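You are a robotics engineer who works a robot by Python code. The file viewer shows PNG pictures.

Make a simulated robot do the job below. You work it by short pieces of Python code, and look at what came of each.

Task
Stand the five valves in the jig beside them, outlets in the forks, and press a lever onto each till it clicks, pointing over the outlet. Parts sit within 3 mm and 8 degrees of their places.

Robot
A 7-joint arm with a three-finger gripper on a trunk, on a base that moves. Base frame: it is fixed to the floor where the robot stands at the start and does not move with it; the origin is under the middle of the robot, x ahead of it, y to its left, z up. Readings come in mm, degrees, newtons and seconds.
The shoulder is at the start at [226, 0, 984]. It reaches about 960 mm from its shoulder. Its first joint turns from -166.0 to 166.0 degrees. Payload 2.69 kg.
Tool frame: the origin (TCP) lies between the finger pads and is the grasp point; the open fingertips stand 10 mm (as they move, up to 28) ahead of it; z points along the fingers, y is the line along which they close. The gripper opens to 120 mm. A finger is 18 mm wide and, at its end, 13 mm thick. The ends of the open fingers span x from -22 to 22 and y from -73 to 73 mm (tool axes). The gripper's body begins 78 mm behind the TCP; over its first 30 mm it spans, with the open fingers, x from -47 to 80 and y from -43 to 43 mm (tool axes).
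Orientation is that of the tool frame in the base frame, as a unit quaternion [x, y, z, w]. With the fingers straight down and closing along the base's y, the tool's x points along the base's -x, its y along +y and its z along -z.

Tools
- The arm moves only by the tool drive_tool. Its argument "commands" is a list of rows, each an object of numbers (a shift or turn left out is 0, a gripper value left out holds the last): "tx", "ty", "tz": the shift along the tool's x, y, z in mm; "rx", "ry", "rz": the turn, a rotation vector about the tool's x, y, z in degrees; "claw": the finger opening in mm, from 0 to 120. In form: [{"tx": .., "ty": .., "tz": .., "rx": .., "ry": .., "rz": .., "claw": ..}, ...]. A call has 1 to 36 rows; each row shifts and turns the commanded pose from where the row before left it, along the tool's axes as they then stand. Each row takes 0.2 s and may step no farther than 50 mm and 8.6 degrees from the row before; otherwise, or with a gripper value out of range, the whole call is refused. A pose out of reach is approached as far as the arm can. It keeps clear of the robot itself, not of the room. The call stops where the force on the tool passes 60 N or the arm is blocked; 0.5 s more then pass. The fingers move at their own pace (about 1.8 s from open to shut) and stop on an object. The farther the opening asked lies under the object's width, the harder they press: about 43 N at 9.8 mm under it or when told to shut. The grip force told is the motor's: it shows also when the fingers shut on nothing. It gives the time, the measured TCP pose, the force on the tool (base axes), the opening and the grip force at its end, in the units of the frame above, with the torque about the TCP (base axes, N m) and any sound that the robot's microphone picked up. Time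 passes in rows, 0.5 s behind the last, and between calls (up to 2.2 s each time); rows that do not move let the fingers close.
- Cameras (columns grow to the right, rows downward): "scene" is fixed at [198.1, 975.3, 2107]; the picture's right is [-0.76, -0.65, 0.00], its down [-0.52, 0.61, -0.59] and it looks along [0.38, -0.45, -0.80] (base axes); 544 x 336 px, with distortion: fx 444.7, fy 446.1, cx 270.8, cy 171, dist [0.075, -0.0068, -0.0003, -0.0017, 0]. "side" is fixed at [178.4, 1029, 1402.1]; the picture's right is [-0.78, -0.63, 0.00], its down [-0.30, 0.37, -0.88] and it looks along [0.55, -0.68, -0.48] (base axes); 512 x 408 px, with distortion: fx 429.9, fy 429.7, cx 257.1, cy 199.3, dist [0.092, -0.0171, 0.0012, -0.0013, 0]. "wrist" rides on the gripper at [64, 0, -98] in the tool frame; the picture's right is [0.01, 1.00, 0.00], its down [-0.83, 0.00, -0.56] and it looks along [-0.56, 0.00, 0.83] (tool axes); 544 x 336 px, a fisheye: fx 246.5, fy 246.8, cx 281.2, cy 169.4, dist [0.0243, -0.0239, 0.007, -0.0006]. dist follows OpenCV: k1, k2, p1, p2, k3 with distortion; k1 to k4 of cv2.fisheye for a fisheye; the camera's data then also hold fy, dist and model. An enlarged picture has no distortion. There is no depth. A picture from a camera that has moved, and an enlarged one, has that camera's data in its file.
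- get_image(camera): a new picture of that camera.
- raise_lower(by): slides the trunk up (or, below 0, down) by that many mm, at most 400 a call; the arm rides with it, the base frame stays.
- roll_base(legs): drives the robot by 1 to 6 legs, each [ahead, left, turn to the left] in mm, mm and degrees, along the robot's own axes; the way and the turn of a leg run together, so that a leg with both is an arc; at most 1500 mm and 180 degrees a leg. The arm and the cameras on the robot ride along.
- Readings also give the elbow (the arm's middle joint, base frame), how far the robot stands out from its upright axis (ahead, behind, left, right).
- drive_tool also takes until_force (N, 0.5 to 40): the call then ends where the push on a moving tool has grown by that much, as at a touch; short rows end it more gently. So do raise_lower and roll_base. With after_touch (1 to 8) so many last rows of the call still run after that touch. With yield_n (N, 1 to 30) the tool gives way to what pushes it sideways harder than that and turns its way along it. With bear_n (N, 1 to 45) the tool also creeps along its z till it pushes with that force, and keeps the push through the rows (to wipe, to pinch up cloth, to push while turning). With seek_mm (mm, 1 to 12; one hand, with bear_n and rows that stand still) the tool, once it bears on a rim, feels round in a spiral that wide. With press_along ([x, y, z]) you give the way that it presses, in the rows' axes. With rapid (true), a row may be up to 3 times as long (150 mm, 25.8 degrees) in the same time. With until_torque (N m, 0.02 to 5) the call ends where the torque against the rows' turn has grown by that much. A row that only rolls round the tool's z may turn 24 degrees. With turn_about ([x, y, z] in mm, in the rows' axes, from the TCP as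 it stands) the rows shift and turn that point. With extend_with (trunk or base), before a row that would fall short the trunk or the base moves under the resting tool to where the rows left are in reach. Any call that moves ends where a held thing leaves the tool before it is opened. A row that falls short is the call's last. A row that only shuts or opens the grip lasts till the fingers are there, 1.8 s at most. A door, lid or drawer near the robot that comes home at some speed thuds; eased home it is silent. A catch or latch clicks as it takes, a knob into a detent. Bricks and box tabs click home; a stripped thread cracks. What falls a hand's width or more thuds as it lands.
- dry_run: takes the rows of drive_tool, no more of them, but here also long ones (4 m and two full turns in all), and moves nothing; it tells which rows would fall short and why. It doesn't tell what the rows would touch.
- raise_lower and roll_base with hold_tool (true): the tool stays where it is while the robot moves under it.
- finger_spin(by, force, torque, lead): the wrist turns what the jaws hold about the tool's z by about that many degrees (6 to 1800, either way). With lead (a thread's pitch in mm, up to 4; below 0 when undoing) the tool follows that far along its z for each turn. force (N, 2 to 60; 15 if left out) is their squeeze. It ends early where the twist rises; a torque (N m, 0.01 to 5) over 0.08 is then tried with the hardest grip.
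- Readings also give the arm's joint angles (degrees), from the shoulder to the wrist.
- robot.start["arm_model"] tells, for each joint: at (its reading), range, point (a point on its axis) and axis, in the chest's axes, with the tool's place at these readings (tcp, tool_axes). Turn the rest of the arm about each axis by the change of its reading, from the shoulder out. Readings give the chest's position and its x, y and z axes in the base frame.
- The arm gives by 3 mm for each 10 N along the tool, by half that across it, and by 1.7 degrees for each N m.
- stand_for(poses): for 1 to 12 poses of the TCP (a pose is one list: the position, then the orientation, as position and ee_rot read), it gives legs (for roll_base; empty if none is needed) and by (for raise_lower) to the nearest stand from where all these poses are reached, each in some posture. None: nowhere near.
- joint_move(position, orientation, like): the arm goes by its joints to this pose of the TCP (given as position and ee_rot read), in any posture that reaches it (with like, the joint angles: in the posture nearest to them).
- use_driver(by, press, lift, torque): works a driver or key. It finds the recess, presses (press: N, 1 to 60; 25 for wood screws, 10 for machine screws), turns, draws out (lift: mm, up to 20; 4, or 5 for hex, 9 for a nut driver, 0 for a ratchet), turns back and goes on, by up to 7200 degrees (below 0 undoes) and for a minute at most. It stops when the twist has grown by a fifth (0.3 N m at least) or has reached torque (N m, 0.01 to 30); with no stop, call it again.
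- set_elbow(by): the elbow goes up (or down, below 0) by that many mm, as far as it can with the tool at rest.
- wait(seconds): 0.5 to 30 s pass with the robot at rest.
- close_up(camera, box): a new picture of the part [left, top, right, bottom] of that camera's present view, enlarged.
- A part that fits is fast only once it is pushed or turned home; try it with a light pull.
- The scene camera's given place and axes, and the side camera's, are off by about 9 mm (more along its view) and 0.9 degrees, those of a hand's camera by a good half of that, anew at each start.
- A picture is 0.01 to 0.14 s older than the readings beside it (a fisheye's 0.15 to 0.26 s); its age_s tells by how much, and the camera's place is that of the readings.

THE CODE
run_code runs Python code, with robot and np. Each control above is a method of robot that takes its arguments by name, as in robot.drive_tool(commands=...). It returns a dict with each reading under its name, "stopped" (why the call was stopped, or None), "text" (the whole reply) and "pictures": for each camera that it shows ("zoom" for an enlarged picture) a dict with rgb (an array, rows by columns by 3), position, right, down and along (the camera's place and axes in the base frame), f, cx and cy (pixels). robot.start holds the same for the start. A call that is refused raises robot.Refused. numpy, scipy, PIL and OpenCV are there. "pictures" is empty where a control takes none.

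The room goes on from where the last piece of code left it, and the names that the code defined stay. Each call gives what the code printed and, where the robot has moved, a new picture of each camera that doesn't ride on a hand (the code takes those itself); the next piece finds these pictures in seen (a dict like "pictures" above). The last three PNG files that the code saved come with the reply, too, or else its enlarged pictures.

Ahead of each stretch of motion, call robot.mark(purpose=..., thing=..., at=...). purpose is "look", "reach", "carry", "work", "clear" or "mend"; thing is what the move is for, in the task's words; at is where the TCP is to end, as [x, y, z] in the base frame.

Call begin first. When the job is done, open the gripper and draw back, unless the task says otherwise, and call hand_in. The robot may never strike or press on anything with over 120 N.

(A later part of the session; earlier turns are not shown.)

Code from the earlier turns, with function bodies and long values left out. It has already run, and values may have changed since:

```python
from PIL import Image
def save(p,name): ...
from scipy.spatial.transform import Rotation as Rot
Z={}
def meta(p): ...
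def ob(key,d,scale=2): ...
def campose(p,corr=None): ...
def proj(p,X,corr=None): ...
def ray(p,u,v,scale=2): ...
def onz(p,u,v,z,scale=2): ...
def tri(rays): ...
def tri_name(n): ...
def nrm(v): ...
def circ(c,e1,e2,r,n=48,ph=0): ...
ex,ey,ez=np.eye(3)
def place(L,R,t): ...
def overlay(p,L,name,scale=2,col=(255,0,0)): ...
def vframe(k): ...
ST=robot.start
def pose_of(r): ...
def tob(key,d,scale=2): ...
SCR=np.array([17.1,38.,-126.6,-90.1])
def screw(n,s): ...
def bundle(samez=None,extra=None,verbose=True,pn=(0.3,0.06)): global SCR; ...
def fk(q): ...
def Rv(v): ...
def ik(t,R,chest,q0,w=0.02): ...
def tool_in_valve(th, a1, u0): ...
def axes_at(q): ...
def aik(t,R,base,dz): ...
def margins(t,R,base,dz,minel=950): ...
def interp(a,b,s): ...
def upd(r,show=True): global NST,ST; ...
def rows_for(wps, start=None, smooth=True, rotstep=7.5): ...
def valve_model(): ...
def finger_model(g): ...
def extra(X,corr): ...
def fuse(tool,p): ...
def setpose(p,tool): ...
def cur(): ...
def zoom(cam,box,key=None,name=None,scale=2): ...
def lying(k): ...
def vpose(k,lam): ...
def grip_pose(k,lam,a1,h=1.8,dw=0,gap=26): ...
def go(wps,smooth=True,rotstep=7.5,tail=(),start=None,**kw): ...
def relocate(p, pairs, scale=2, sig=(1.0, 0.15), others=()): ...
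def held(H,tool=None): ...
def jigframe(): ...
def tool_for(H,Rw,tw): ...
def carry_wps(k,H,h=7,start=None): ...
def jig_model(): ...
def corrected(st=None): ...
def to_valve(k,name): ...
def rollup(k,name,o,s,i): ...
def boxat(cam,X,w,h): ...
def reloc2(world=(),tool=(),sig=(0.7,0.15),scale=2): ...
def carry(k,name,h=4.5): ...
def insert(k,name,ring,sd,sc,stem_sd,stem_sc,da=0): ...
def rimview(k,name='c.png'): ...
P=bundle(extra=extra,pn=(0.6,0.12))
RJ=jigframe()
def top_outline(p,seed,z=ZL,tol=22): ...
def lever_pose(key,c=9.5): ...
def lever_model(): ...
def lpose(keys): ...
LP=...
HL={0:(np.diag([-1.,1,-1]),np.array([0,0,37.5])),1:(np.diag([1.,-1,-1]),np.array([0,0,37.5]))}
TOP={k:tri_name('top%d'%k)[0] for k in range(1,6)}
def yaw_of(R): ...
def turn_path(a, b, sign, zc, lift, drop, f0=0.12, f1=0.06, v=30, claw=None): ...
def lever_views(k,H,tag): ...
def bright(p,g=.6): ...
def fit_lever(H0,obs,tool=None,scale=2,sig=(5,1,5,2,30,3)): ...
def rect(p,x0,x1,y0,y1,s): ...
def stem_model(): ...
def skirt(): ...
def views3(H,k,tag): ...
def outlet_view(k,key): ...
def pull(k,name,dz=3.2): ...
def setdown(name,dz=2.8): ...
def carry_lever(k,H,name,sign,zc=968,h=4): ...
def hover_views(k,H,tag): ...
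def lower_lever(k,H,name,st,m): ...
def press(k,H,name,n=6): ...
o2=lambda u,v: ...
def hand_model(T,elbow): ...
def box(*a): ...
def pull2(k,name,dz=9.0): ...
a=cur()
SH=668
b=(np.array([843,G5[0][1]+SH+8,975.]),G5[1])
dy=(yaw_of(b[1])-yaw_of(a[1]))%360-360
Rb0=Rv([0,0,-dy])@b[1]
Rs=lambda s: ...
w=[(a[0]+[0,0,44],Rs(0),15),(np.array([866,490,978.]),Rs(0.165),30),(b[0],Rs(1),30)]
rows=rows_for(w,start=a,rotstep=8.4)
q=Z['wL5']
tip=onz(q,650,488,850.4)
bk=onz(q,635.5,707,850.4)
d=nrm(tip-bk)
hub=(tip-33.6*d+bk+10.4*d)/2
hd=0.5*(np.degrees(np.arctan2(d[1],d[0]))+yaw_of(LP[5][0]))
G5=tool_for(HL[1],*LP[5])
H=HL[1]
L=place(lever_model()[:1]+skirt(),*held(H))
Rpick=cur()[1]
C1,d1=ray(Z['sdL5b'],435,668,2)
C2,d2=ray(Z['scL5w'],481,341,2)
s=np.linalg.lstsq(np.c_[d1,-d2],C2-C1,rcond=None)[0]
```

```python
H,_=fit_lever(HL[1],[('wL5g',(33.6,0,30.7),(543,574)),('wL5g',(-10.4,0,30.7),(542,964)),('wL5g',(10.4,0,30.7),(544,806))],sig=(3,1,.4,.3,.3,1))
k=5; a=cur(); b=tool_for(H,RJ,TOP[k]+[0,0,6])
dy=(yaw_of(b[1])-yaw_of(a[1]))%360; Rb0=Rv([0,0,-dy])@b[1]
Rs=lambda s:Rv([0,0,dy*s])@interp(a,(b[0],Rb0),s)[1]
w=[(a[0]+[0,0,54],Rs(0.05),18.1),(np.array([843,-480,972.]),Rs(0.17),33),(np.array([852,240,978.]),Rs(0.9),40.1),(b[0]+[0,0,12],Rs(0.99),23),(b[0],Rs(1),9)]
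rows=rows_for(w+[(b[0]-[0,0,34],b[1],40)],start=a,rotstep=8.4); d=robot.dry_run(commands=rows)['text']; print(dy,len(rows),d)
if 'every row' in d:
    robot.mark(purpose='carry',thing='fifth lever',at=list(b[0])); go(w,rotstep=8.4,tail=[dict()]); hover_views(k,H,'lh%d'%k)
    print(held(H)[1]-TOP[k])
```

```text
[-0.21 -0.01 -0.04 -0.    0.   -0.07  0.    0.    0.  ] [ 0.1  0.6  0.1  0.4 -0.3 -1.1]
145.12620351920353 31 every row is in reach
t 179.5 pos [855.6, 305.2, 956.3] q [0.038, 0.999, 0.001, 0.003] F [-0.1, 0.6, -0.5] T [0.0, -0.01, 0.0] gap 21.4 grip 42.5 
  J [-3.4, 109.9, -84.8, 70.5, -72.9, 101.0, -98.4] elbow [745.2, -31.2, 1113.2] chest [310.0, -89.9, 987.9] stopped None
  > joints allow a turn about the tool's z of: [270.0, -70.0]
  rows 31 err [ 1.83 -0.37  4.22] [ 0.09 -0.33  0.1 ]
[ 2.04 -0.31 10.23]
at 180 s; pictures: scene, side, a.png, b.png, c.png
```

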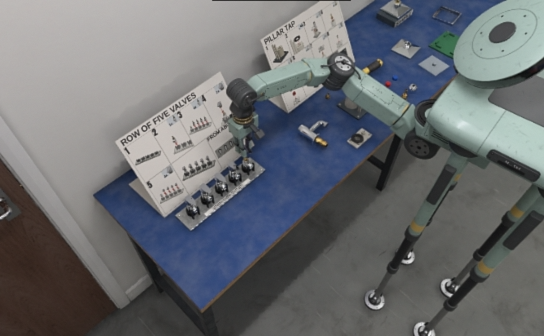

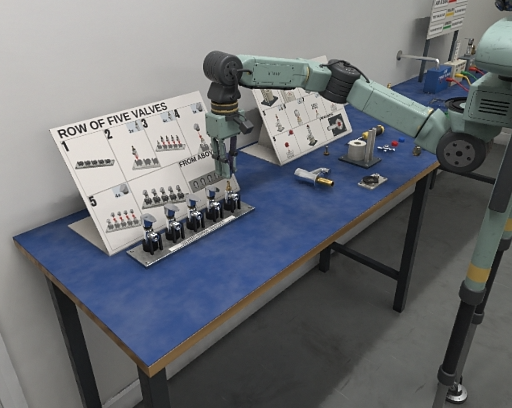

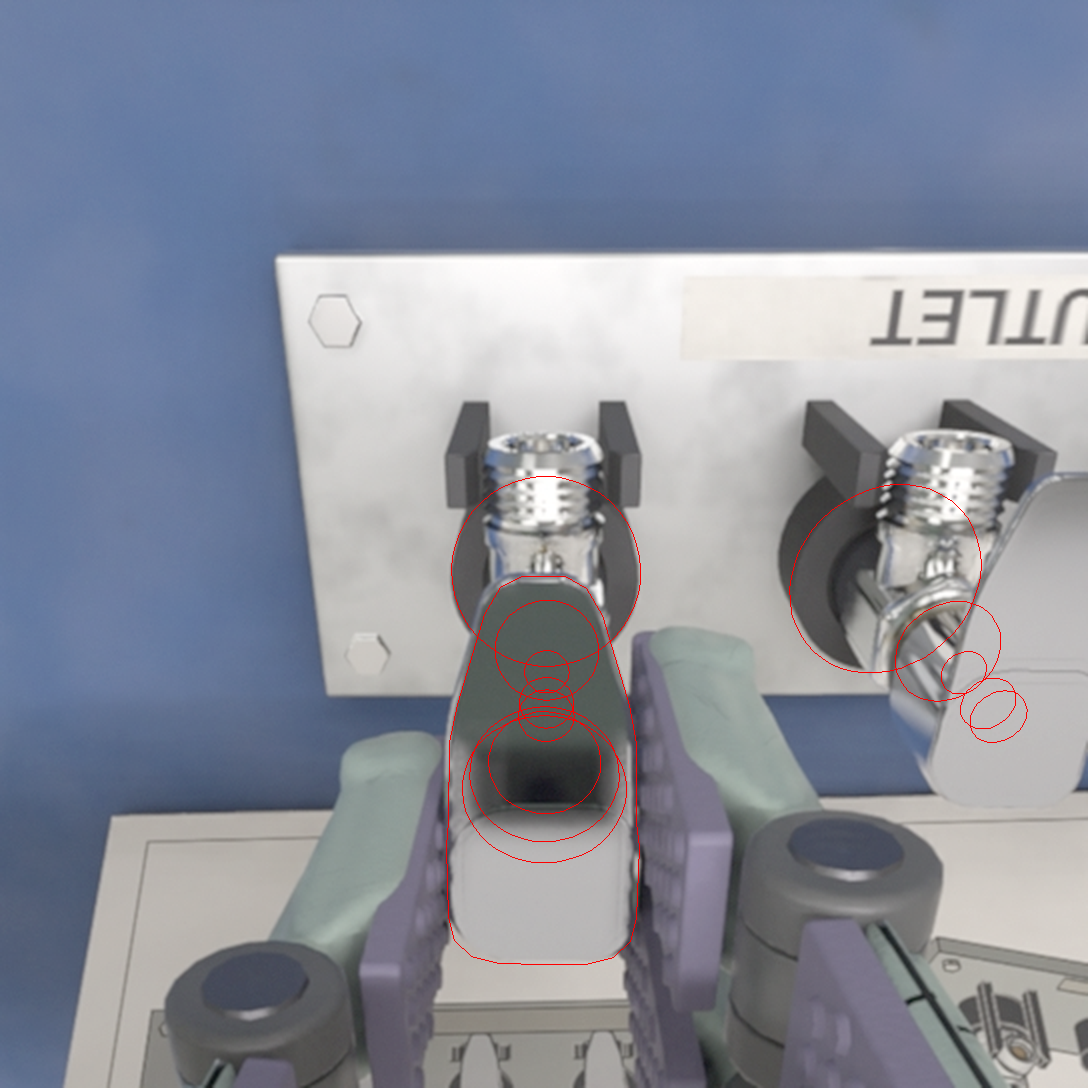

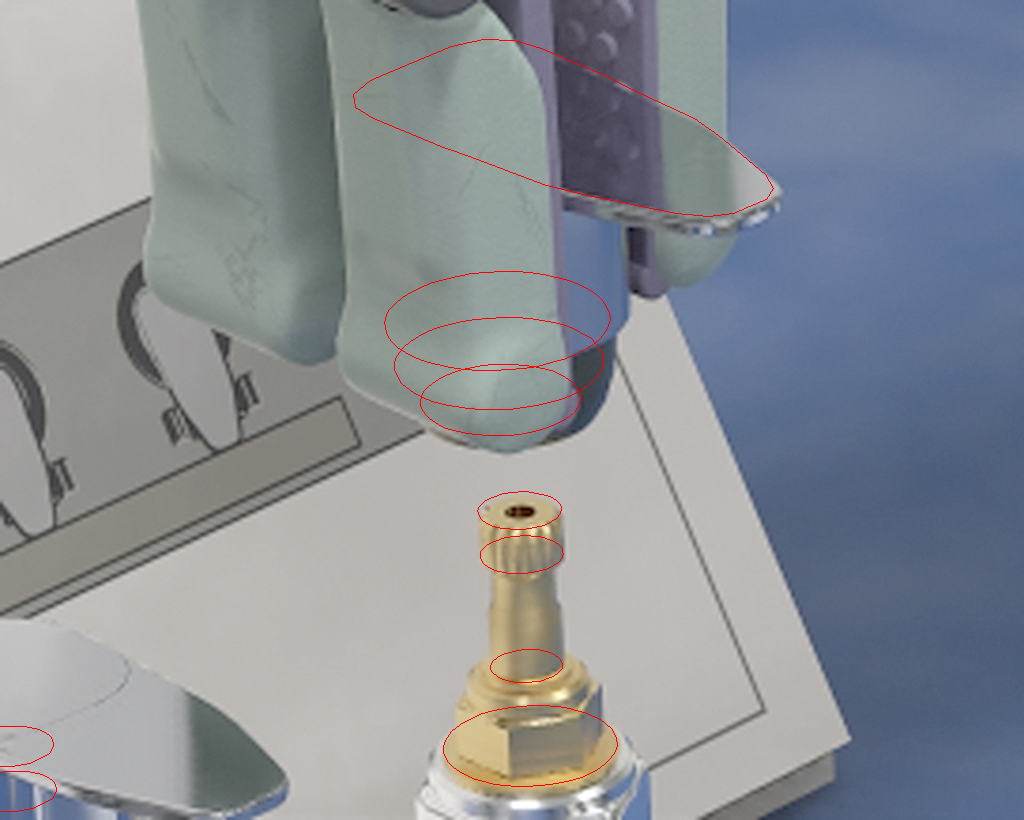

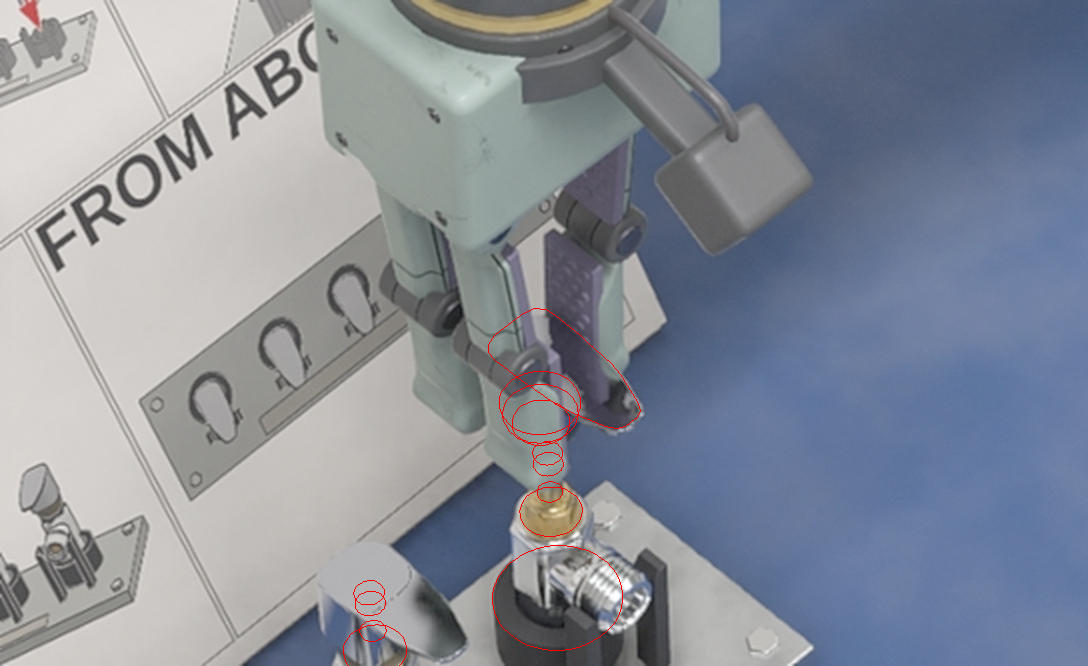

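```python
q=Z['wlh5']
for kk,v in P.items():
    uv=(proj(q,v)+.5)*2-.5
    if (uv>0).all() and (uv<1088).all(): print(kk,v,uv)
t,R=cur()
for n in 'ABCD': print(n,(proj(Z['sclh5'],t+R@screw(n,SCR))+.5)*2-.5)
zoom('side',boxat('side',t+[0,35,105],40,32),'sdb5','a.png')
for n in 'ABCD': print(n,(proj(Z['sdb5'],t+R@screw(n,SCR))+.5)*2-.5)
Image.fromarray(bright(Z['wlh5'])['rgb']).crop((120,110,340,370)).resize((880,1040),Image.LANCZOS).save('b.png')
```

```text
bBR [870.63 267.68 832.4 ] [366.65 648.37]
bFR [811.17 272.57 832.4 ] [339.84 314.41]
cBR [880.57 257.09 828.8 ] [326.33 691.21]
cFR [801.65 263.64 828.83] [281.52 253.14]
dLB [940.38 349.21 869.51] [ 789.27 1012.95]
dRB [933.49 220.45 869.9 ] [ 164.07 1021.63]
h6 [854.94 306.03 933.69] [550.83 806.68]
kBR [906.77 202.65 825.04] [111.72 809.1 ]
r4 [859.32 366.3  847.9 ] [884.69 583.08]
r5 [853.82 305.18 847.79] [546.16 575.86]
top4 [858.88 366.94 908.6 ] [995.91 718.16]
top5 [854.42 305.01 908.63] [543.34 716.98]
A [334.11  34.84]
B [436.25 114.67]
C [343.36 138.72]
D [443.42 217.89]
A [306.2  137.14]
B [556.35 221.34]
C [329.21 510.95]
D [575.44 601.27]
at 180 s; pictures: a.png, b.png
```

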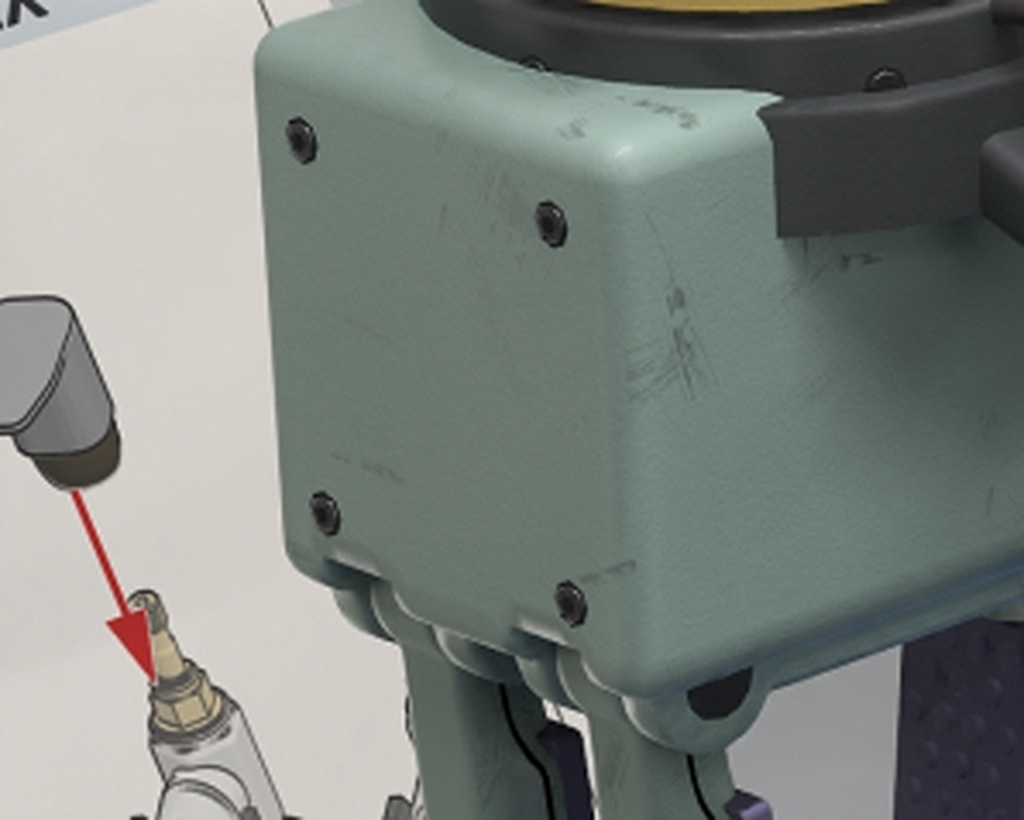

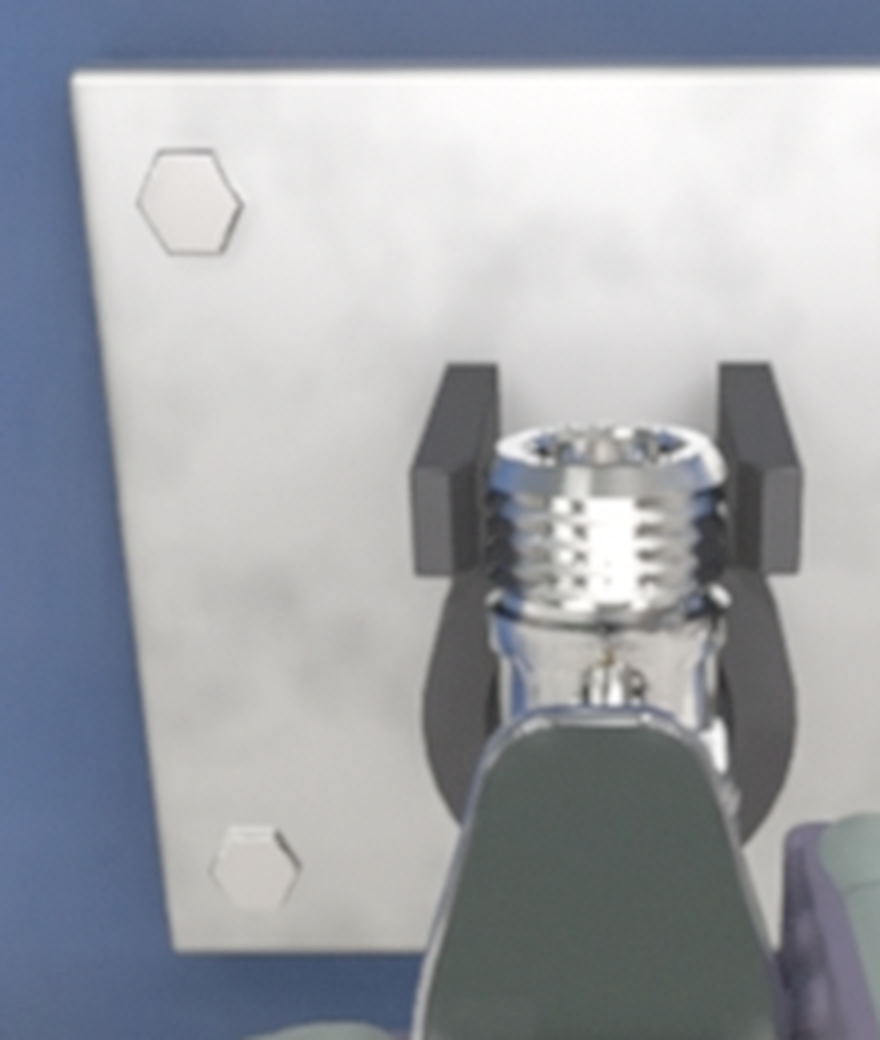

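```python
st=reloc2(world=[('wlh5',P[n],uv) for n,uv in [('cFR',(275.3,254.8)),('bFR',(333.8,321.3)),('bBR',(366.3,656.3)),('cBR',(326.8,695.8)),('kBR',(111,815))]],
 tool=[('sdb5',screw(n,SCR),uv) for n,uv in zip('ABCD',[(301.5,140),(551.5,223.5),(325,513),(570.5,603.5)])]+[('sclh5',screw(n,SCR),uv) for n,uv in zip('ABCD',[(332,35),(434,115),(341.5,139.5),(441.5,218.5)])])
Rw,tw=held(H,st); m=Rw@[0,0,9]+tw-TOP[5]; print('m',m,'rot',np.degrees(Rot.from_matrix(Rw@RJ.T).as_rotvec()))
L=place(lever_model()[:1]+skirt(),Rw,tw)+place(stem_model(),RJ,TOP[5])+place(finger_model(21.1),st[1],st[0])
overlay(bright(Z['sdlh5']),L,'a.png')
overlay(bright(zoom('scene',boxat('scene',TOP[5]+[0,0,15],36,22),'sclh5b')),L,'b.png')
q=dict(Z['wlh5']); setpose(q,st); overlay(bright(q),L[:-18]+[circ(P['r%d'%j],ex,ey,17.1) for j in (4,5)],'c.png')
print((proj(Z['sdlh5'],TOP[5])+.5)*2-.5)
```

```text
shift [-0.19  0.45 -0.25  0.07  0.17 -0.23] res [ 1.1  1.9  1.1 -1.  -1.  -1.9 -1.2 -0.1 -0.3 -0.4  0.2 -0.1 -0.3 -0.1  0.3  0.4  0.   0.   0.2  0.2  0.   0.1  0.2  0.   0.   0.1]
m [ 1.71  0.16 18.97] rot [ 0.16 -0.16 -0.13]
[519.62 510.63]
at 180 s; pictures: a.png, b.png, c.png
```

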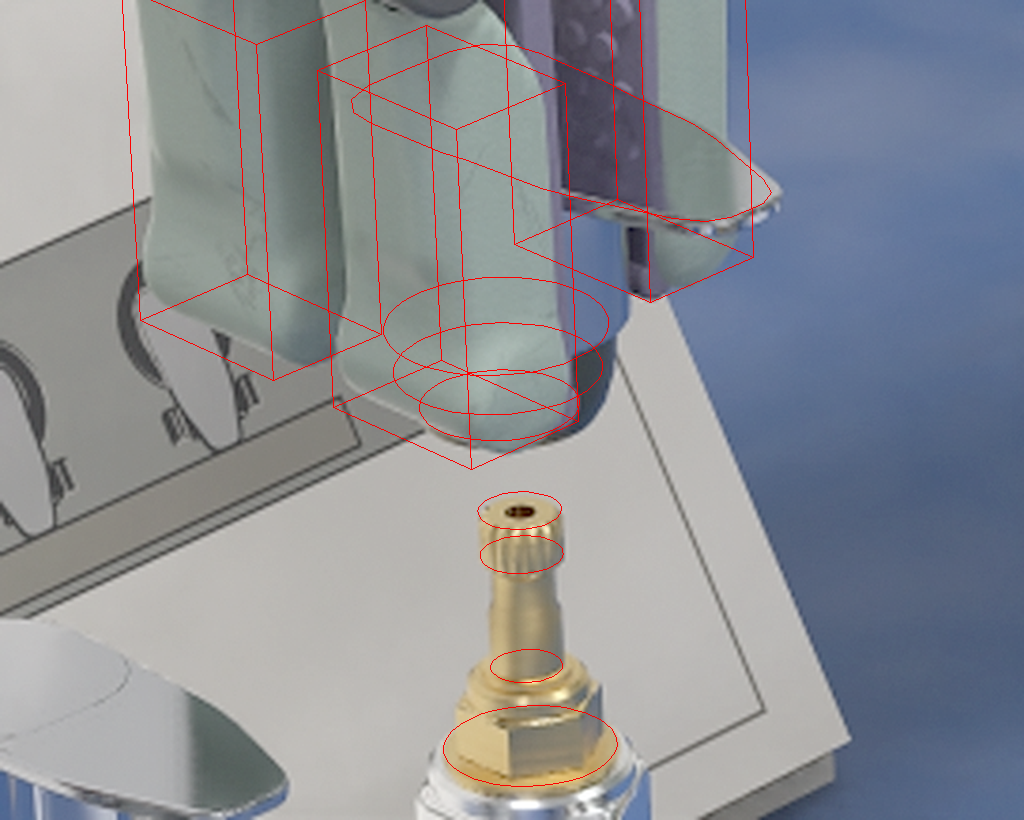

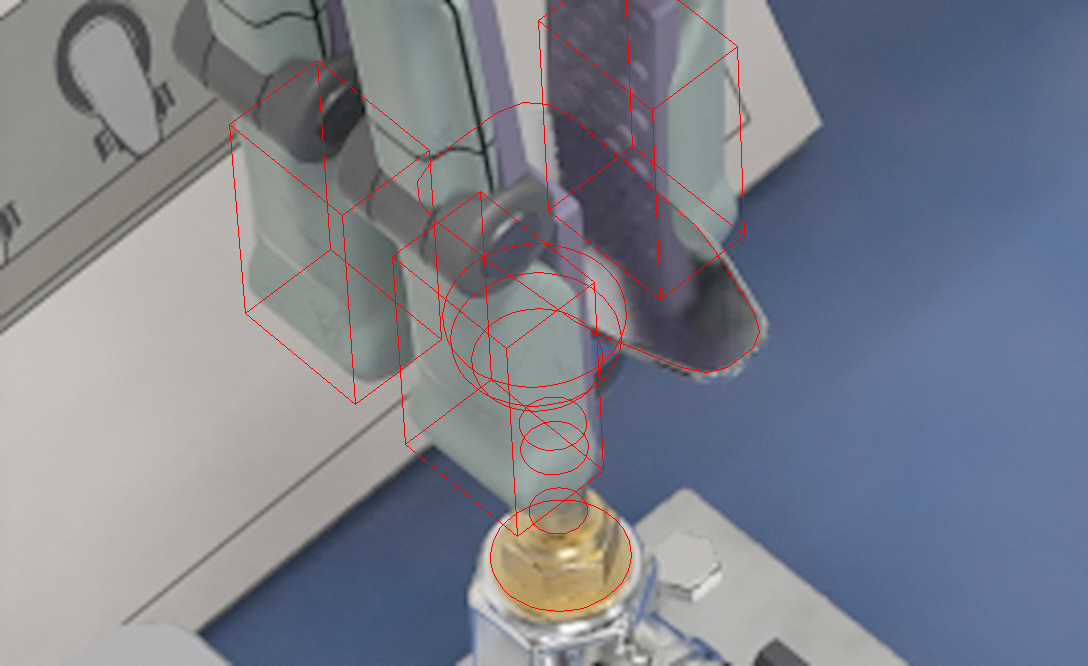

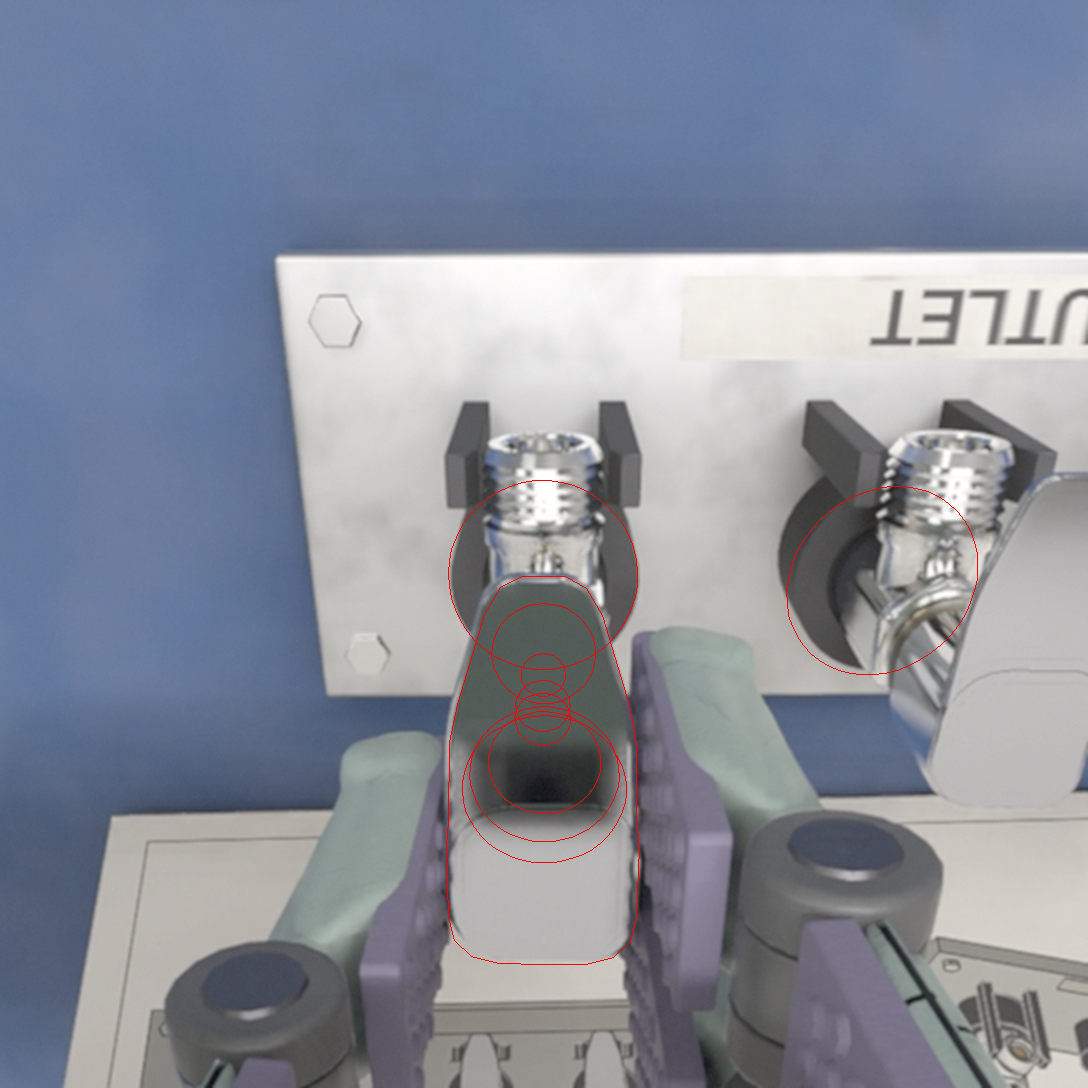

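```python
r=lower_lever(5,H,'fifth lever',st,np.array([1.55,0.05,m[2]]))
hover_views(5,H,'ll5')
```

```text
t 182.9 pos [854.6, 305.2, 928.1] q [0.038, 0.999, 0.001, 0.003] F [-0.3, -0.1, -0.1] T [0.01, 0.01, -0.01] gap 21.4 grip 42.6 
  J [-2.3, 107.9, -85.9, 73.6, -74.1, 98.6, -97.1] elbow [750.1, -35.6, 1096.8] chest [310.0, -89.8, 987.9] stopped None
  > joints allow a turn about the tool's z of: [270.0, -70.0]
  rows 15 err [ 0.37 -0.54  0.61] [-0.06 -0.13  0.23]
depth [  0.64  -0.44 -18.39]
at 183 s; pictures: scene, side, a.png, b.png, c.png
```

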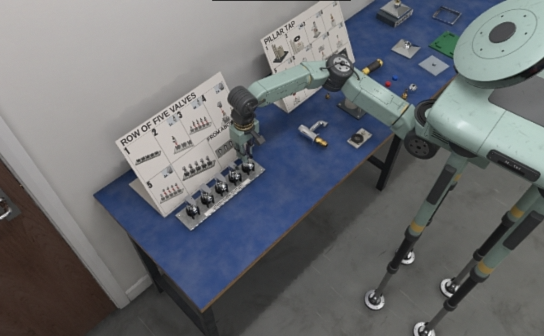

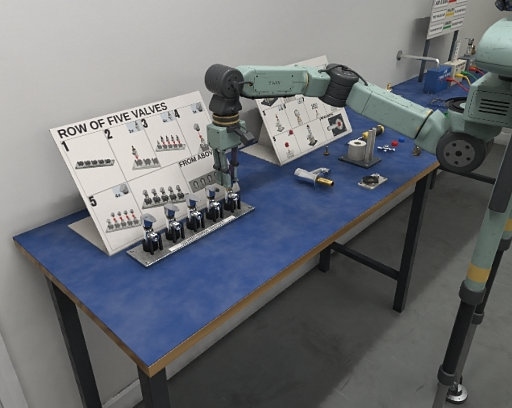

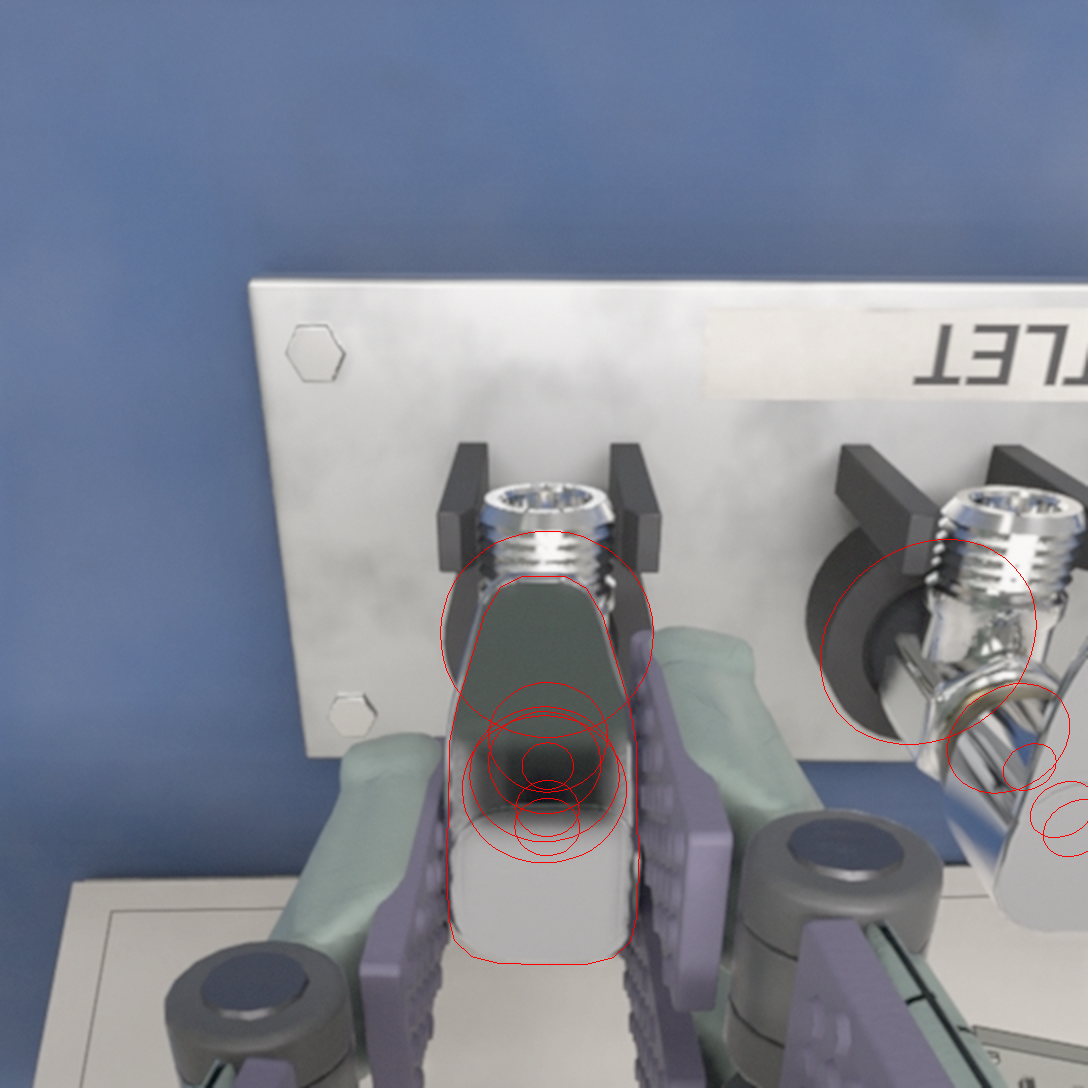

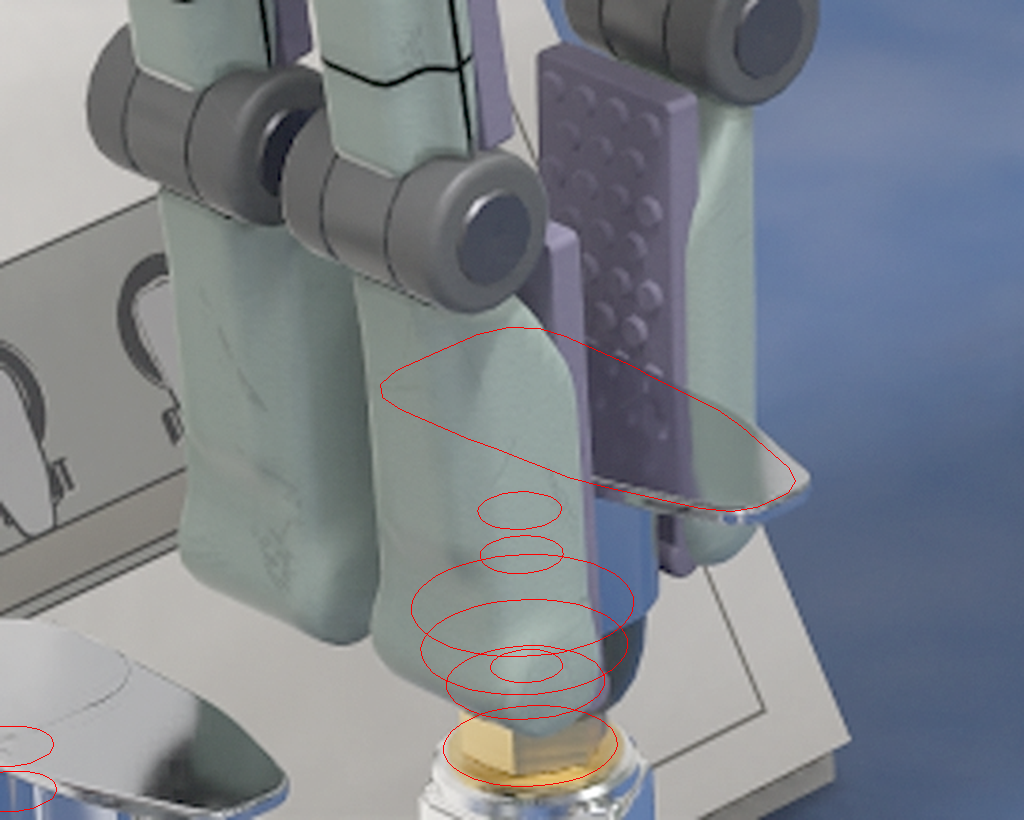

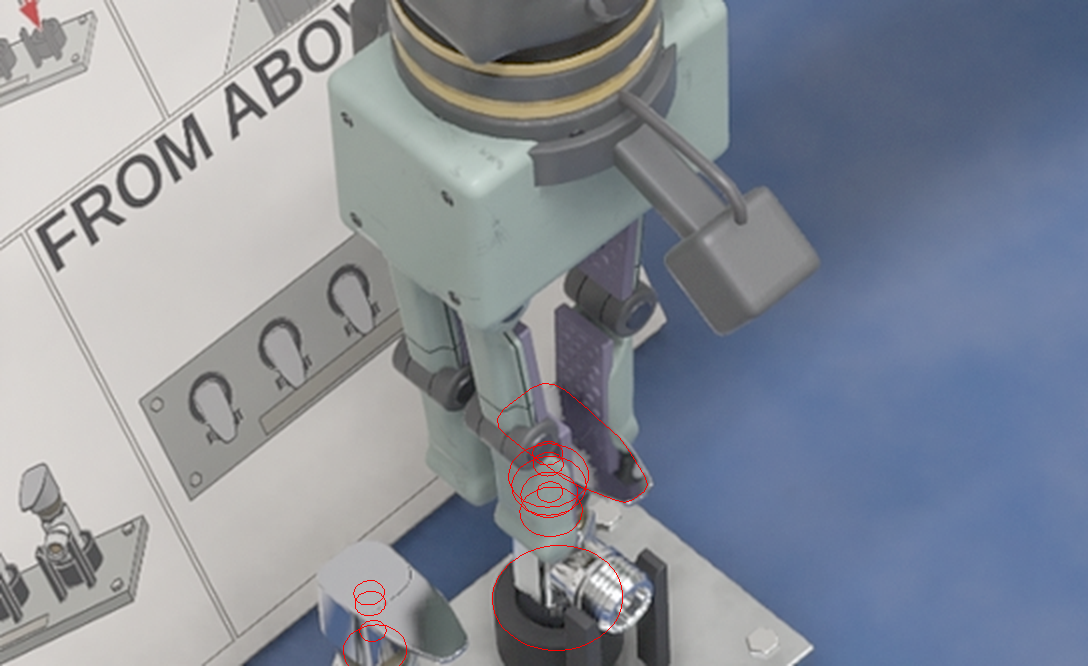

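```python
r=press(5,H,'fifth lever',6)
```

```text
t 185.0 pos [855.7, 303.3, 922.7] q [0.039, 0.999, 0.003, 0.004] F [0.8, 1.1, 3.7] T [0.03, -0.04, 0.0] gap 21.4 grip 42.3 
  J [-1.9, 107.4, -86.1, 74.5, -74.5, 97.8, -96.7] elbow [750.1, -36.8, 1095.3] chest [309.9, -89.9, 987.8] stopped stopped in row 6: the force on the tool changed by as much as was asked; the commanded pose now lies on the row's line, as far along as the tool got
  > joints allow a turn about the tool's z of: [270.0, -70.0]
  > heard: snap
  > stopped in row 6: the force on the tool changed by as much as was asked; the commanded pose now lies on the row's line, as far along as the tool got
depth [  1.27  -1.96 -24.41]
at 185 s; pictures: scene, side
```

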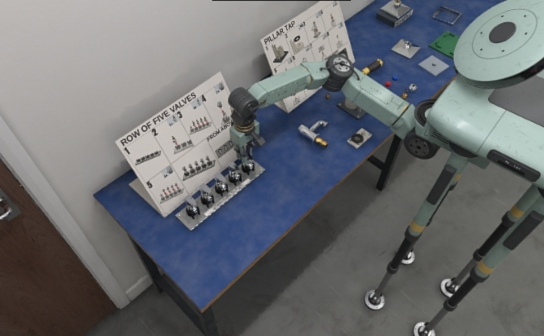

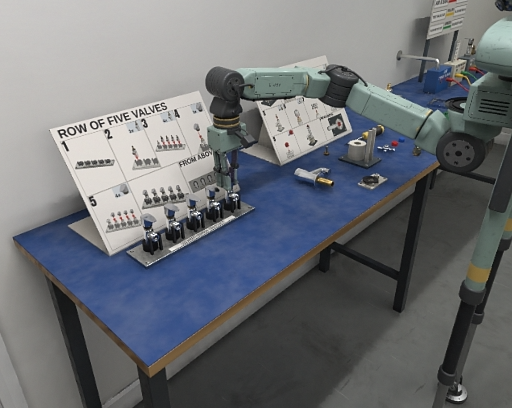

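```python
pull(5,'fifth lever',3.6)
```

```text
t 185.8 pos [854.2, 306.0, 926.1] q [0.039, 0.999, 0.002, 0.004] F [0.3, 0.3, -1.7] T [0.04, -0.01, -0.01] gap 21.4 grip 43.0 
  J [-2.1, 107.6, -86.0, 74.1, -74.3, 98.2, -96.8] elbow [750.3, -38.0, 1098.1] chest [310.1, -89.8, 987.8] stopped None
  > mean force: [0.32, 0.18, -1.28]
  > joints allow a turn about the tool's z of: [270.0, -70.0]
  rows 4 err [-1.41  2.08 -0.03] [-0.12  0.07 -0.03]
at 186 s; pictures: scene, side, a.png
```

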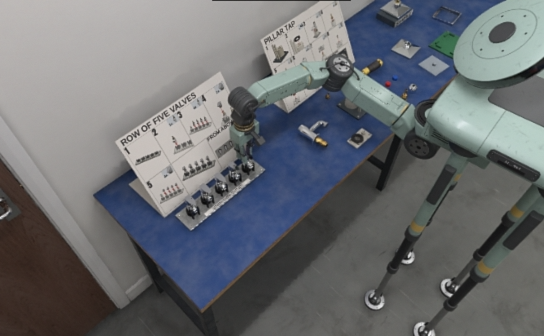

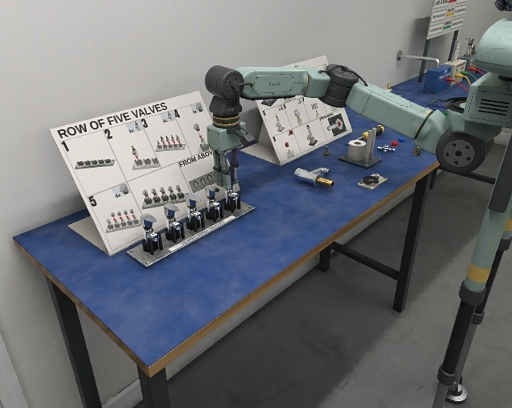

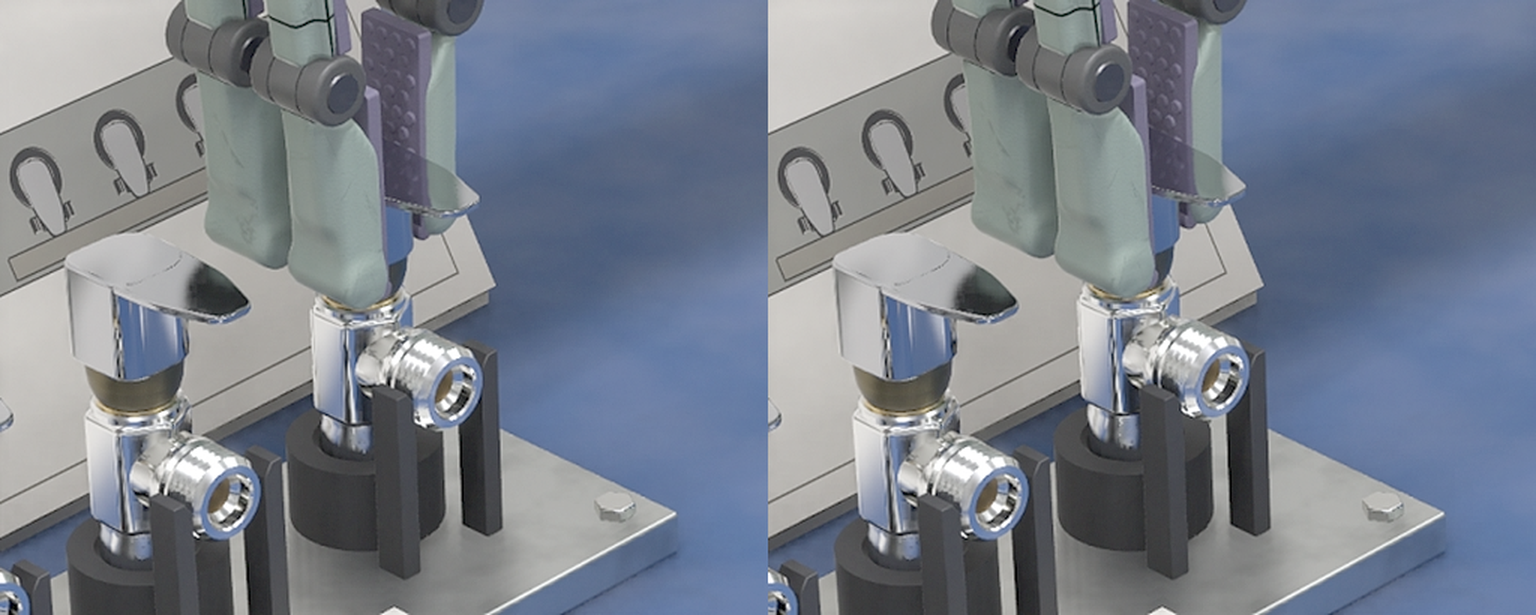

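```python
setdown('fifth lever',2.6)
t,R=cur(); end=np.array([765,285,1035.])
w=[(t+[0,0,45],R,15),(end,R,28)]
d=robot.dry_run(commands=rows_for(w,start=cur()))['text']; print(d)
if 'every row' in d and ST['finger_gap']>30:
    robot.mark(purpose='clear',thing='fifth lever',at=list(end)); go(w,tail=[dict()])
rr=np.array([P['r%d'%j] for j in range(1,6)]); c0=rr.mean(0); print(rr)
NOM={j:np.r_[(c0-RJ[:,1]*62*(3-j))[:2],909.1] for j in range(1,6)}; print(NOM)
L=sum([place(lever_model()[:1],RJ,NOM[j]-[0,0,23.6])+[circ(np.r_[NOM[j][:2],847.9],ex,ey,17.1)] for j in range(1,6)],[])
overlay(bright(zoom('side',boxat('side',TOP[3]-[0,0,30],115,92),'rowsd')),L,'a.png')
overlay(bright(zoom('scene',boxat('scene',TOP[3]-[0,0,25],115,71),'rowsc')),L,'b.png')
overlay(bright(zoom('wrist',[255,110,470,290],'roww')),L,'c.png')
```

```text
t 186.7 pos [854.0, 303.6, 923.3] q [0.039, 0.999, 0.002, 0.002] F [-0.5, -0.4, 0.5] T [0.01, -0.03, 0.01] gap 32.6 grip 0.0 
  J [-2.0, 107.4, -86.0, 74.2, -74.3, 98.2, -96.8] elbow [751.8, -40.6, 1097.3] chest [310.0, -89.8, 987.9] stopped None
  > mean force: [0.46, 0.28, -0.4]
  > joints allow a turn about the tool's z of: [270.0, -70.0]
  rows 3 err [ 0.31 -1.5   0.41] [-0.01  0.17  0.01]
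every row is in reach
t 189.0 pos [765.3, 286.2, 1035.6] q [0.039, 0.999, 0.001, 0.003] F [0.3, 0.5, 0.2] T [0.02, 0.03, 0.0] gap 32.6 grip 0.0 
  J [0.8, 117.1, -76.2, 82.2, -64.2, 105.7, -86.5] elbow [728.3, -55.9, 1159.5] chest [310.0, -89.8, 987.9] stopped None
  > joints allow a turn about the tool's z of: [260.0, -90.0]
  rows 10 err [-0.2   1.39  0.91] [-0.08 -0.08 -0.01]
[[873.41 551.84 848.09]
 [868.62 489.99 847.77]
 [863.69 428.69 847.83]
 [859.32 366.3  847.9 ]
 [853.82 305.18 847.79]]
{1: array([873.38, 552.03, 909.1 ]), 2: array([868.58, 490.21, 909.1 ]), 3: array([863.77, 428.4 , 909.1 ]), 4: array([858.97, 366.59, 909.1 ]), 5: array([854.17, 304.77, 909.1 ])}
at 189 s; pictures: scene, side, a.png, b.png, c.png
```

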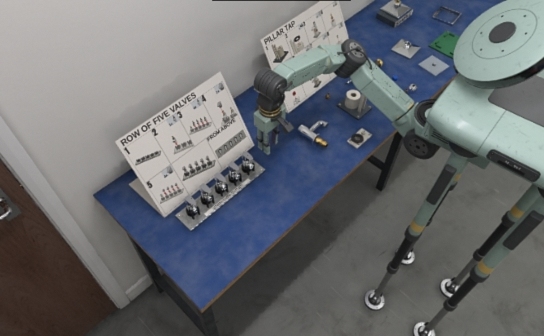

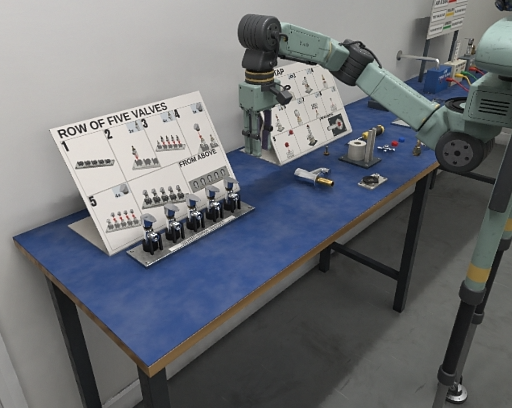

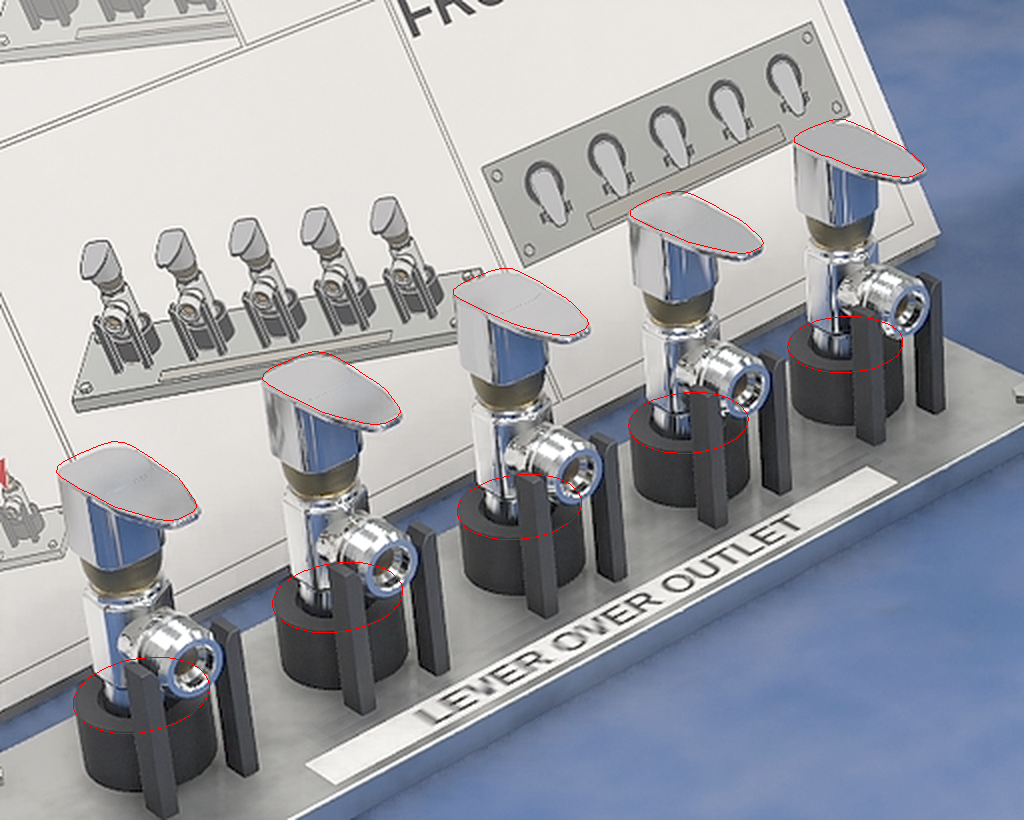

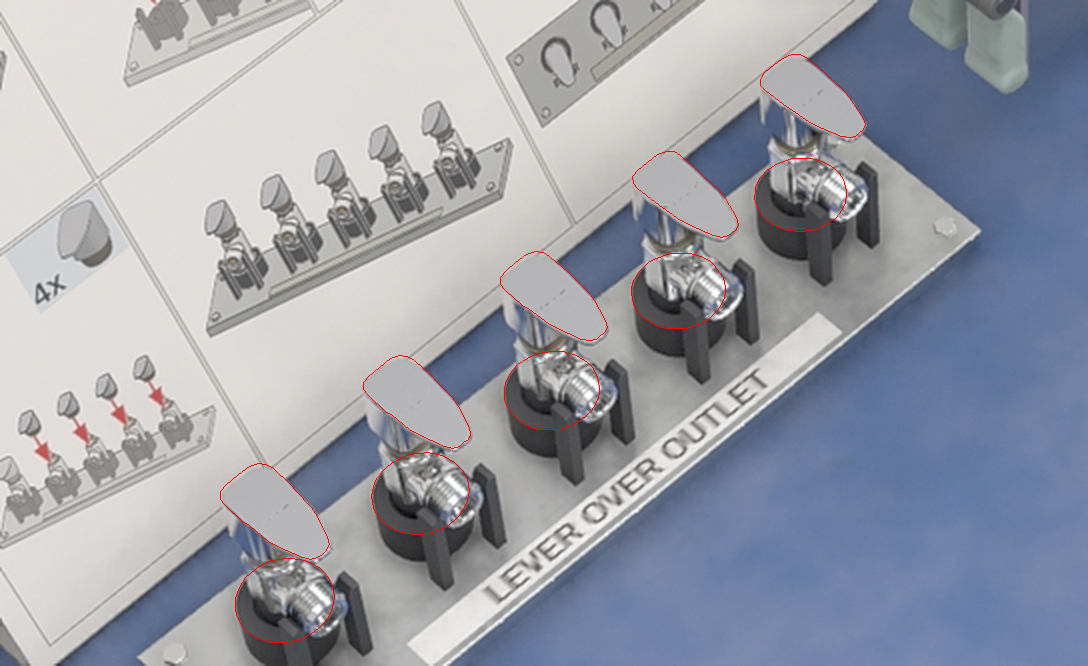

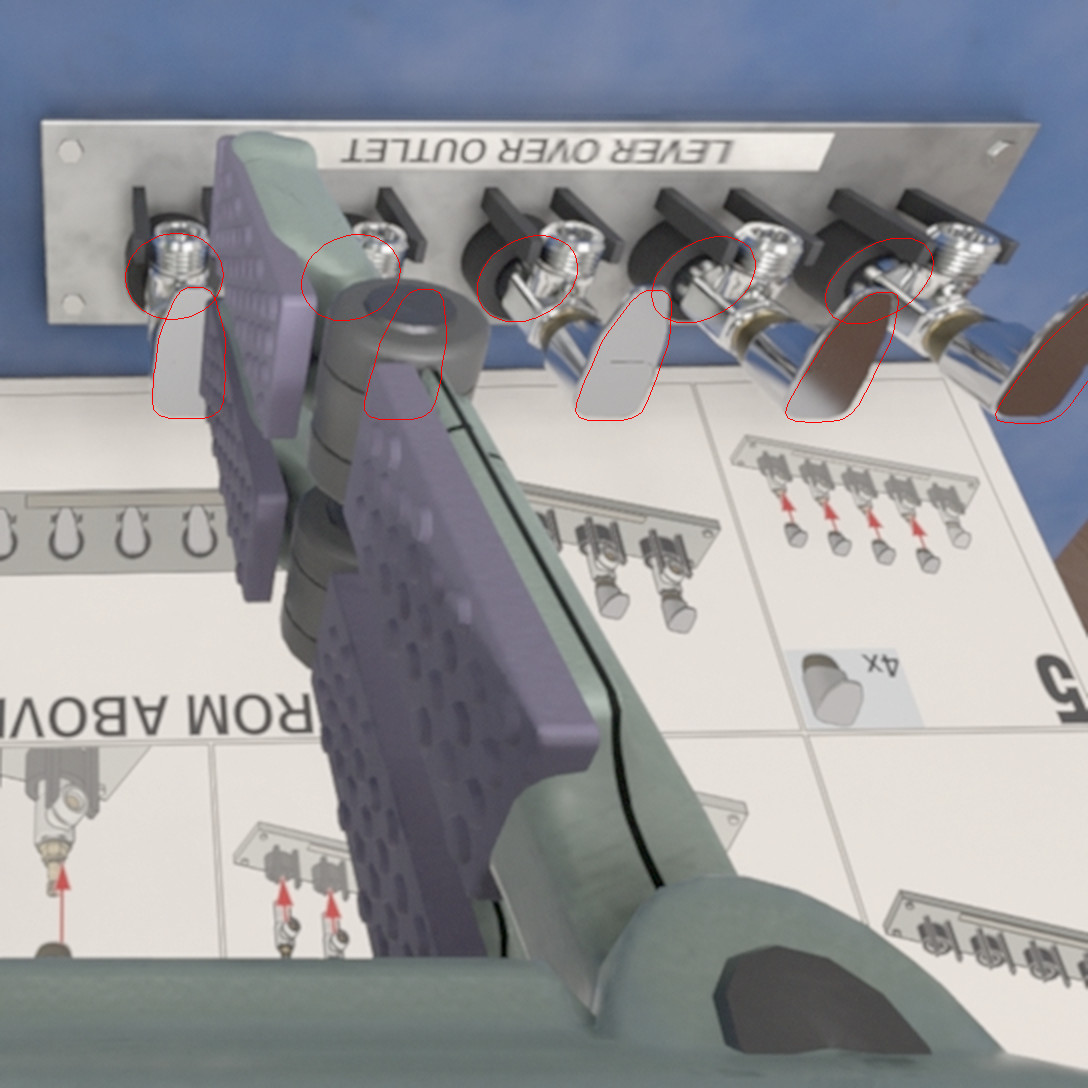

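```python
for cam,nm in (('scene','a.png'),('side','b.png')):
    a=robot.start['pictures'][cam]['rgb'].astype(float); b=robot.get_image(camera=cam)['pictures'][cam]['rgb'].astype(float)
    ga,gb=a.mean(2),b.mean(2); gb*=np.median(ga/np.maximum(gb,1))
    im=np.clip(np.dstack([ga,gb,gb]),0,255).astype(np.uint8)
    Image.fromarray(im).resize((im.shape[1]*2,im.shape[0]*2),Image.LANCZOS).save(nm)
```

```text
at 189 s; pictures: a.png, b.png
```

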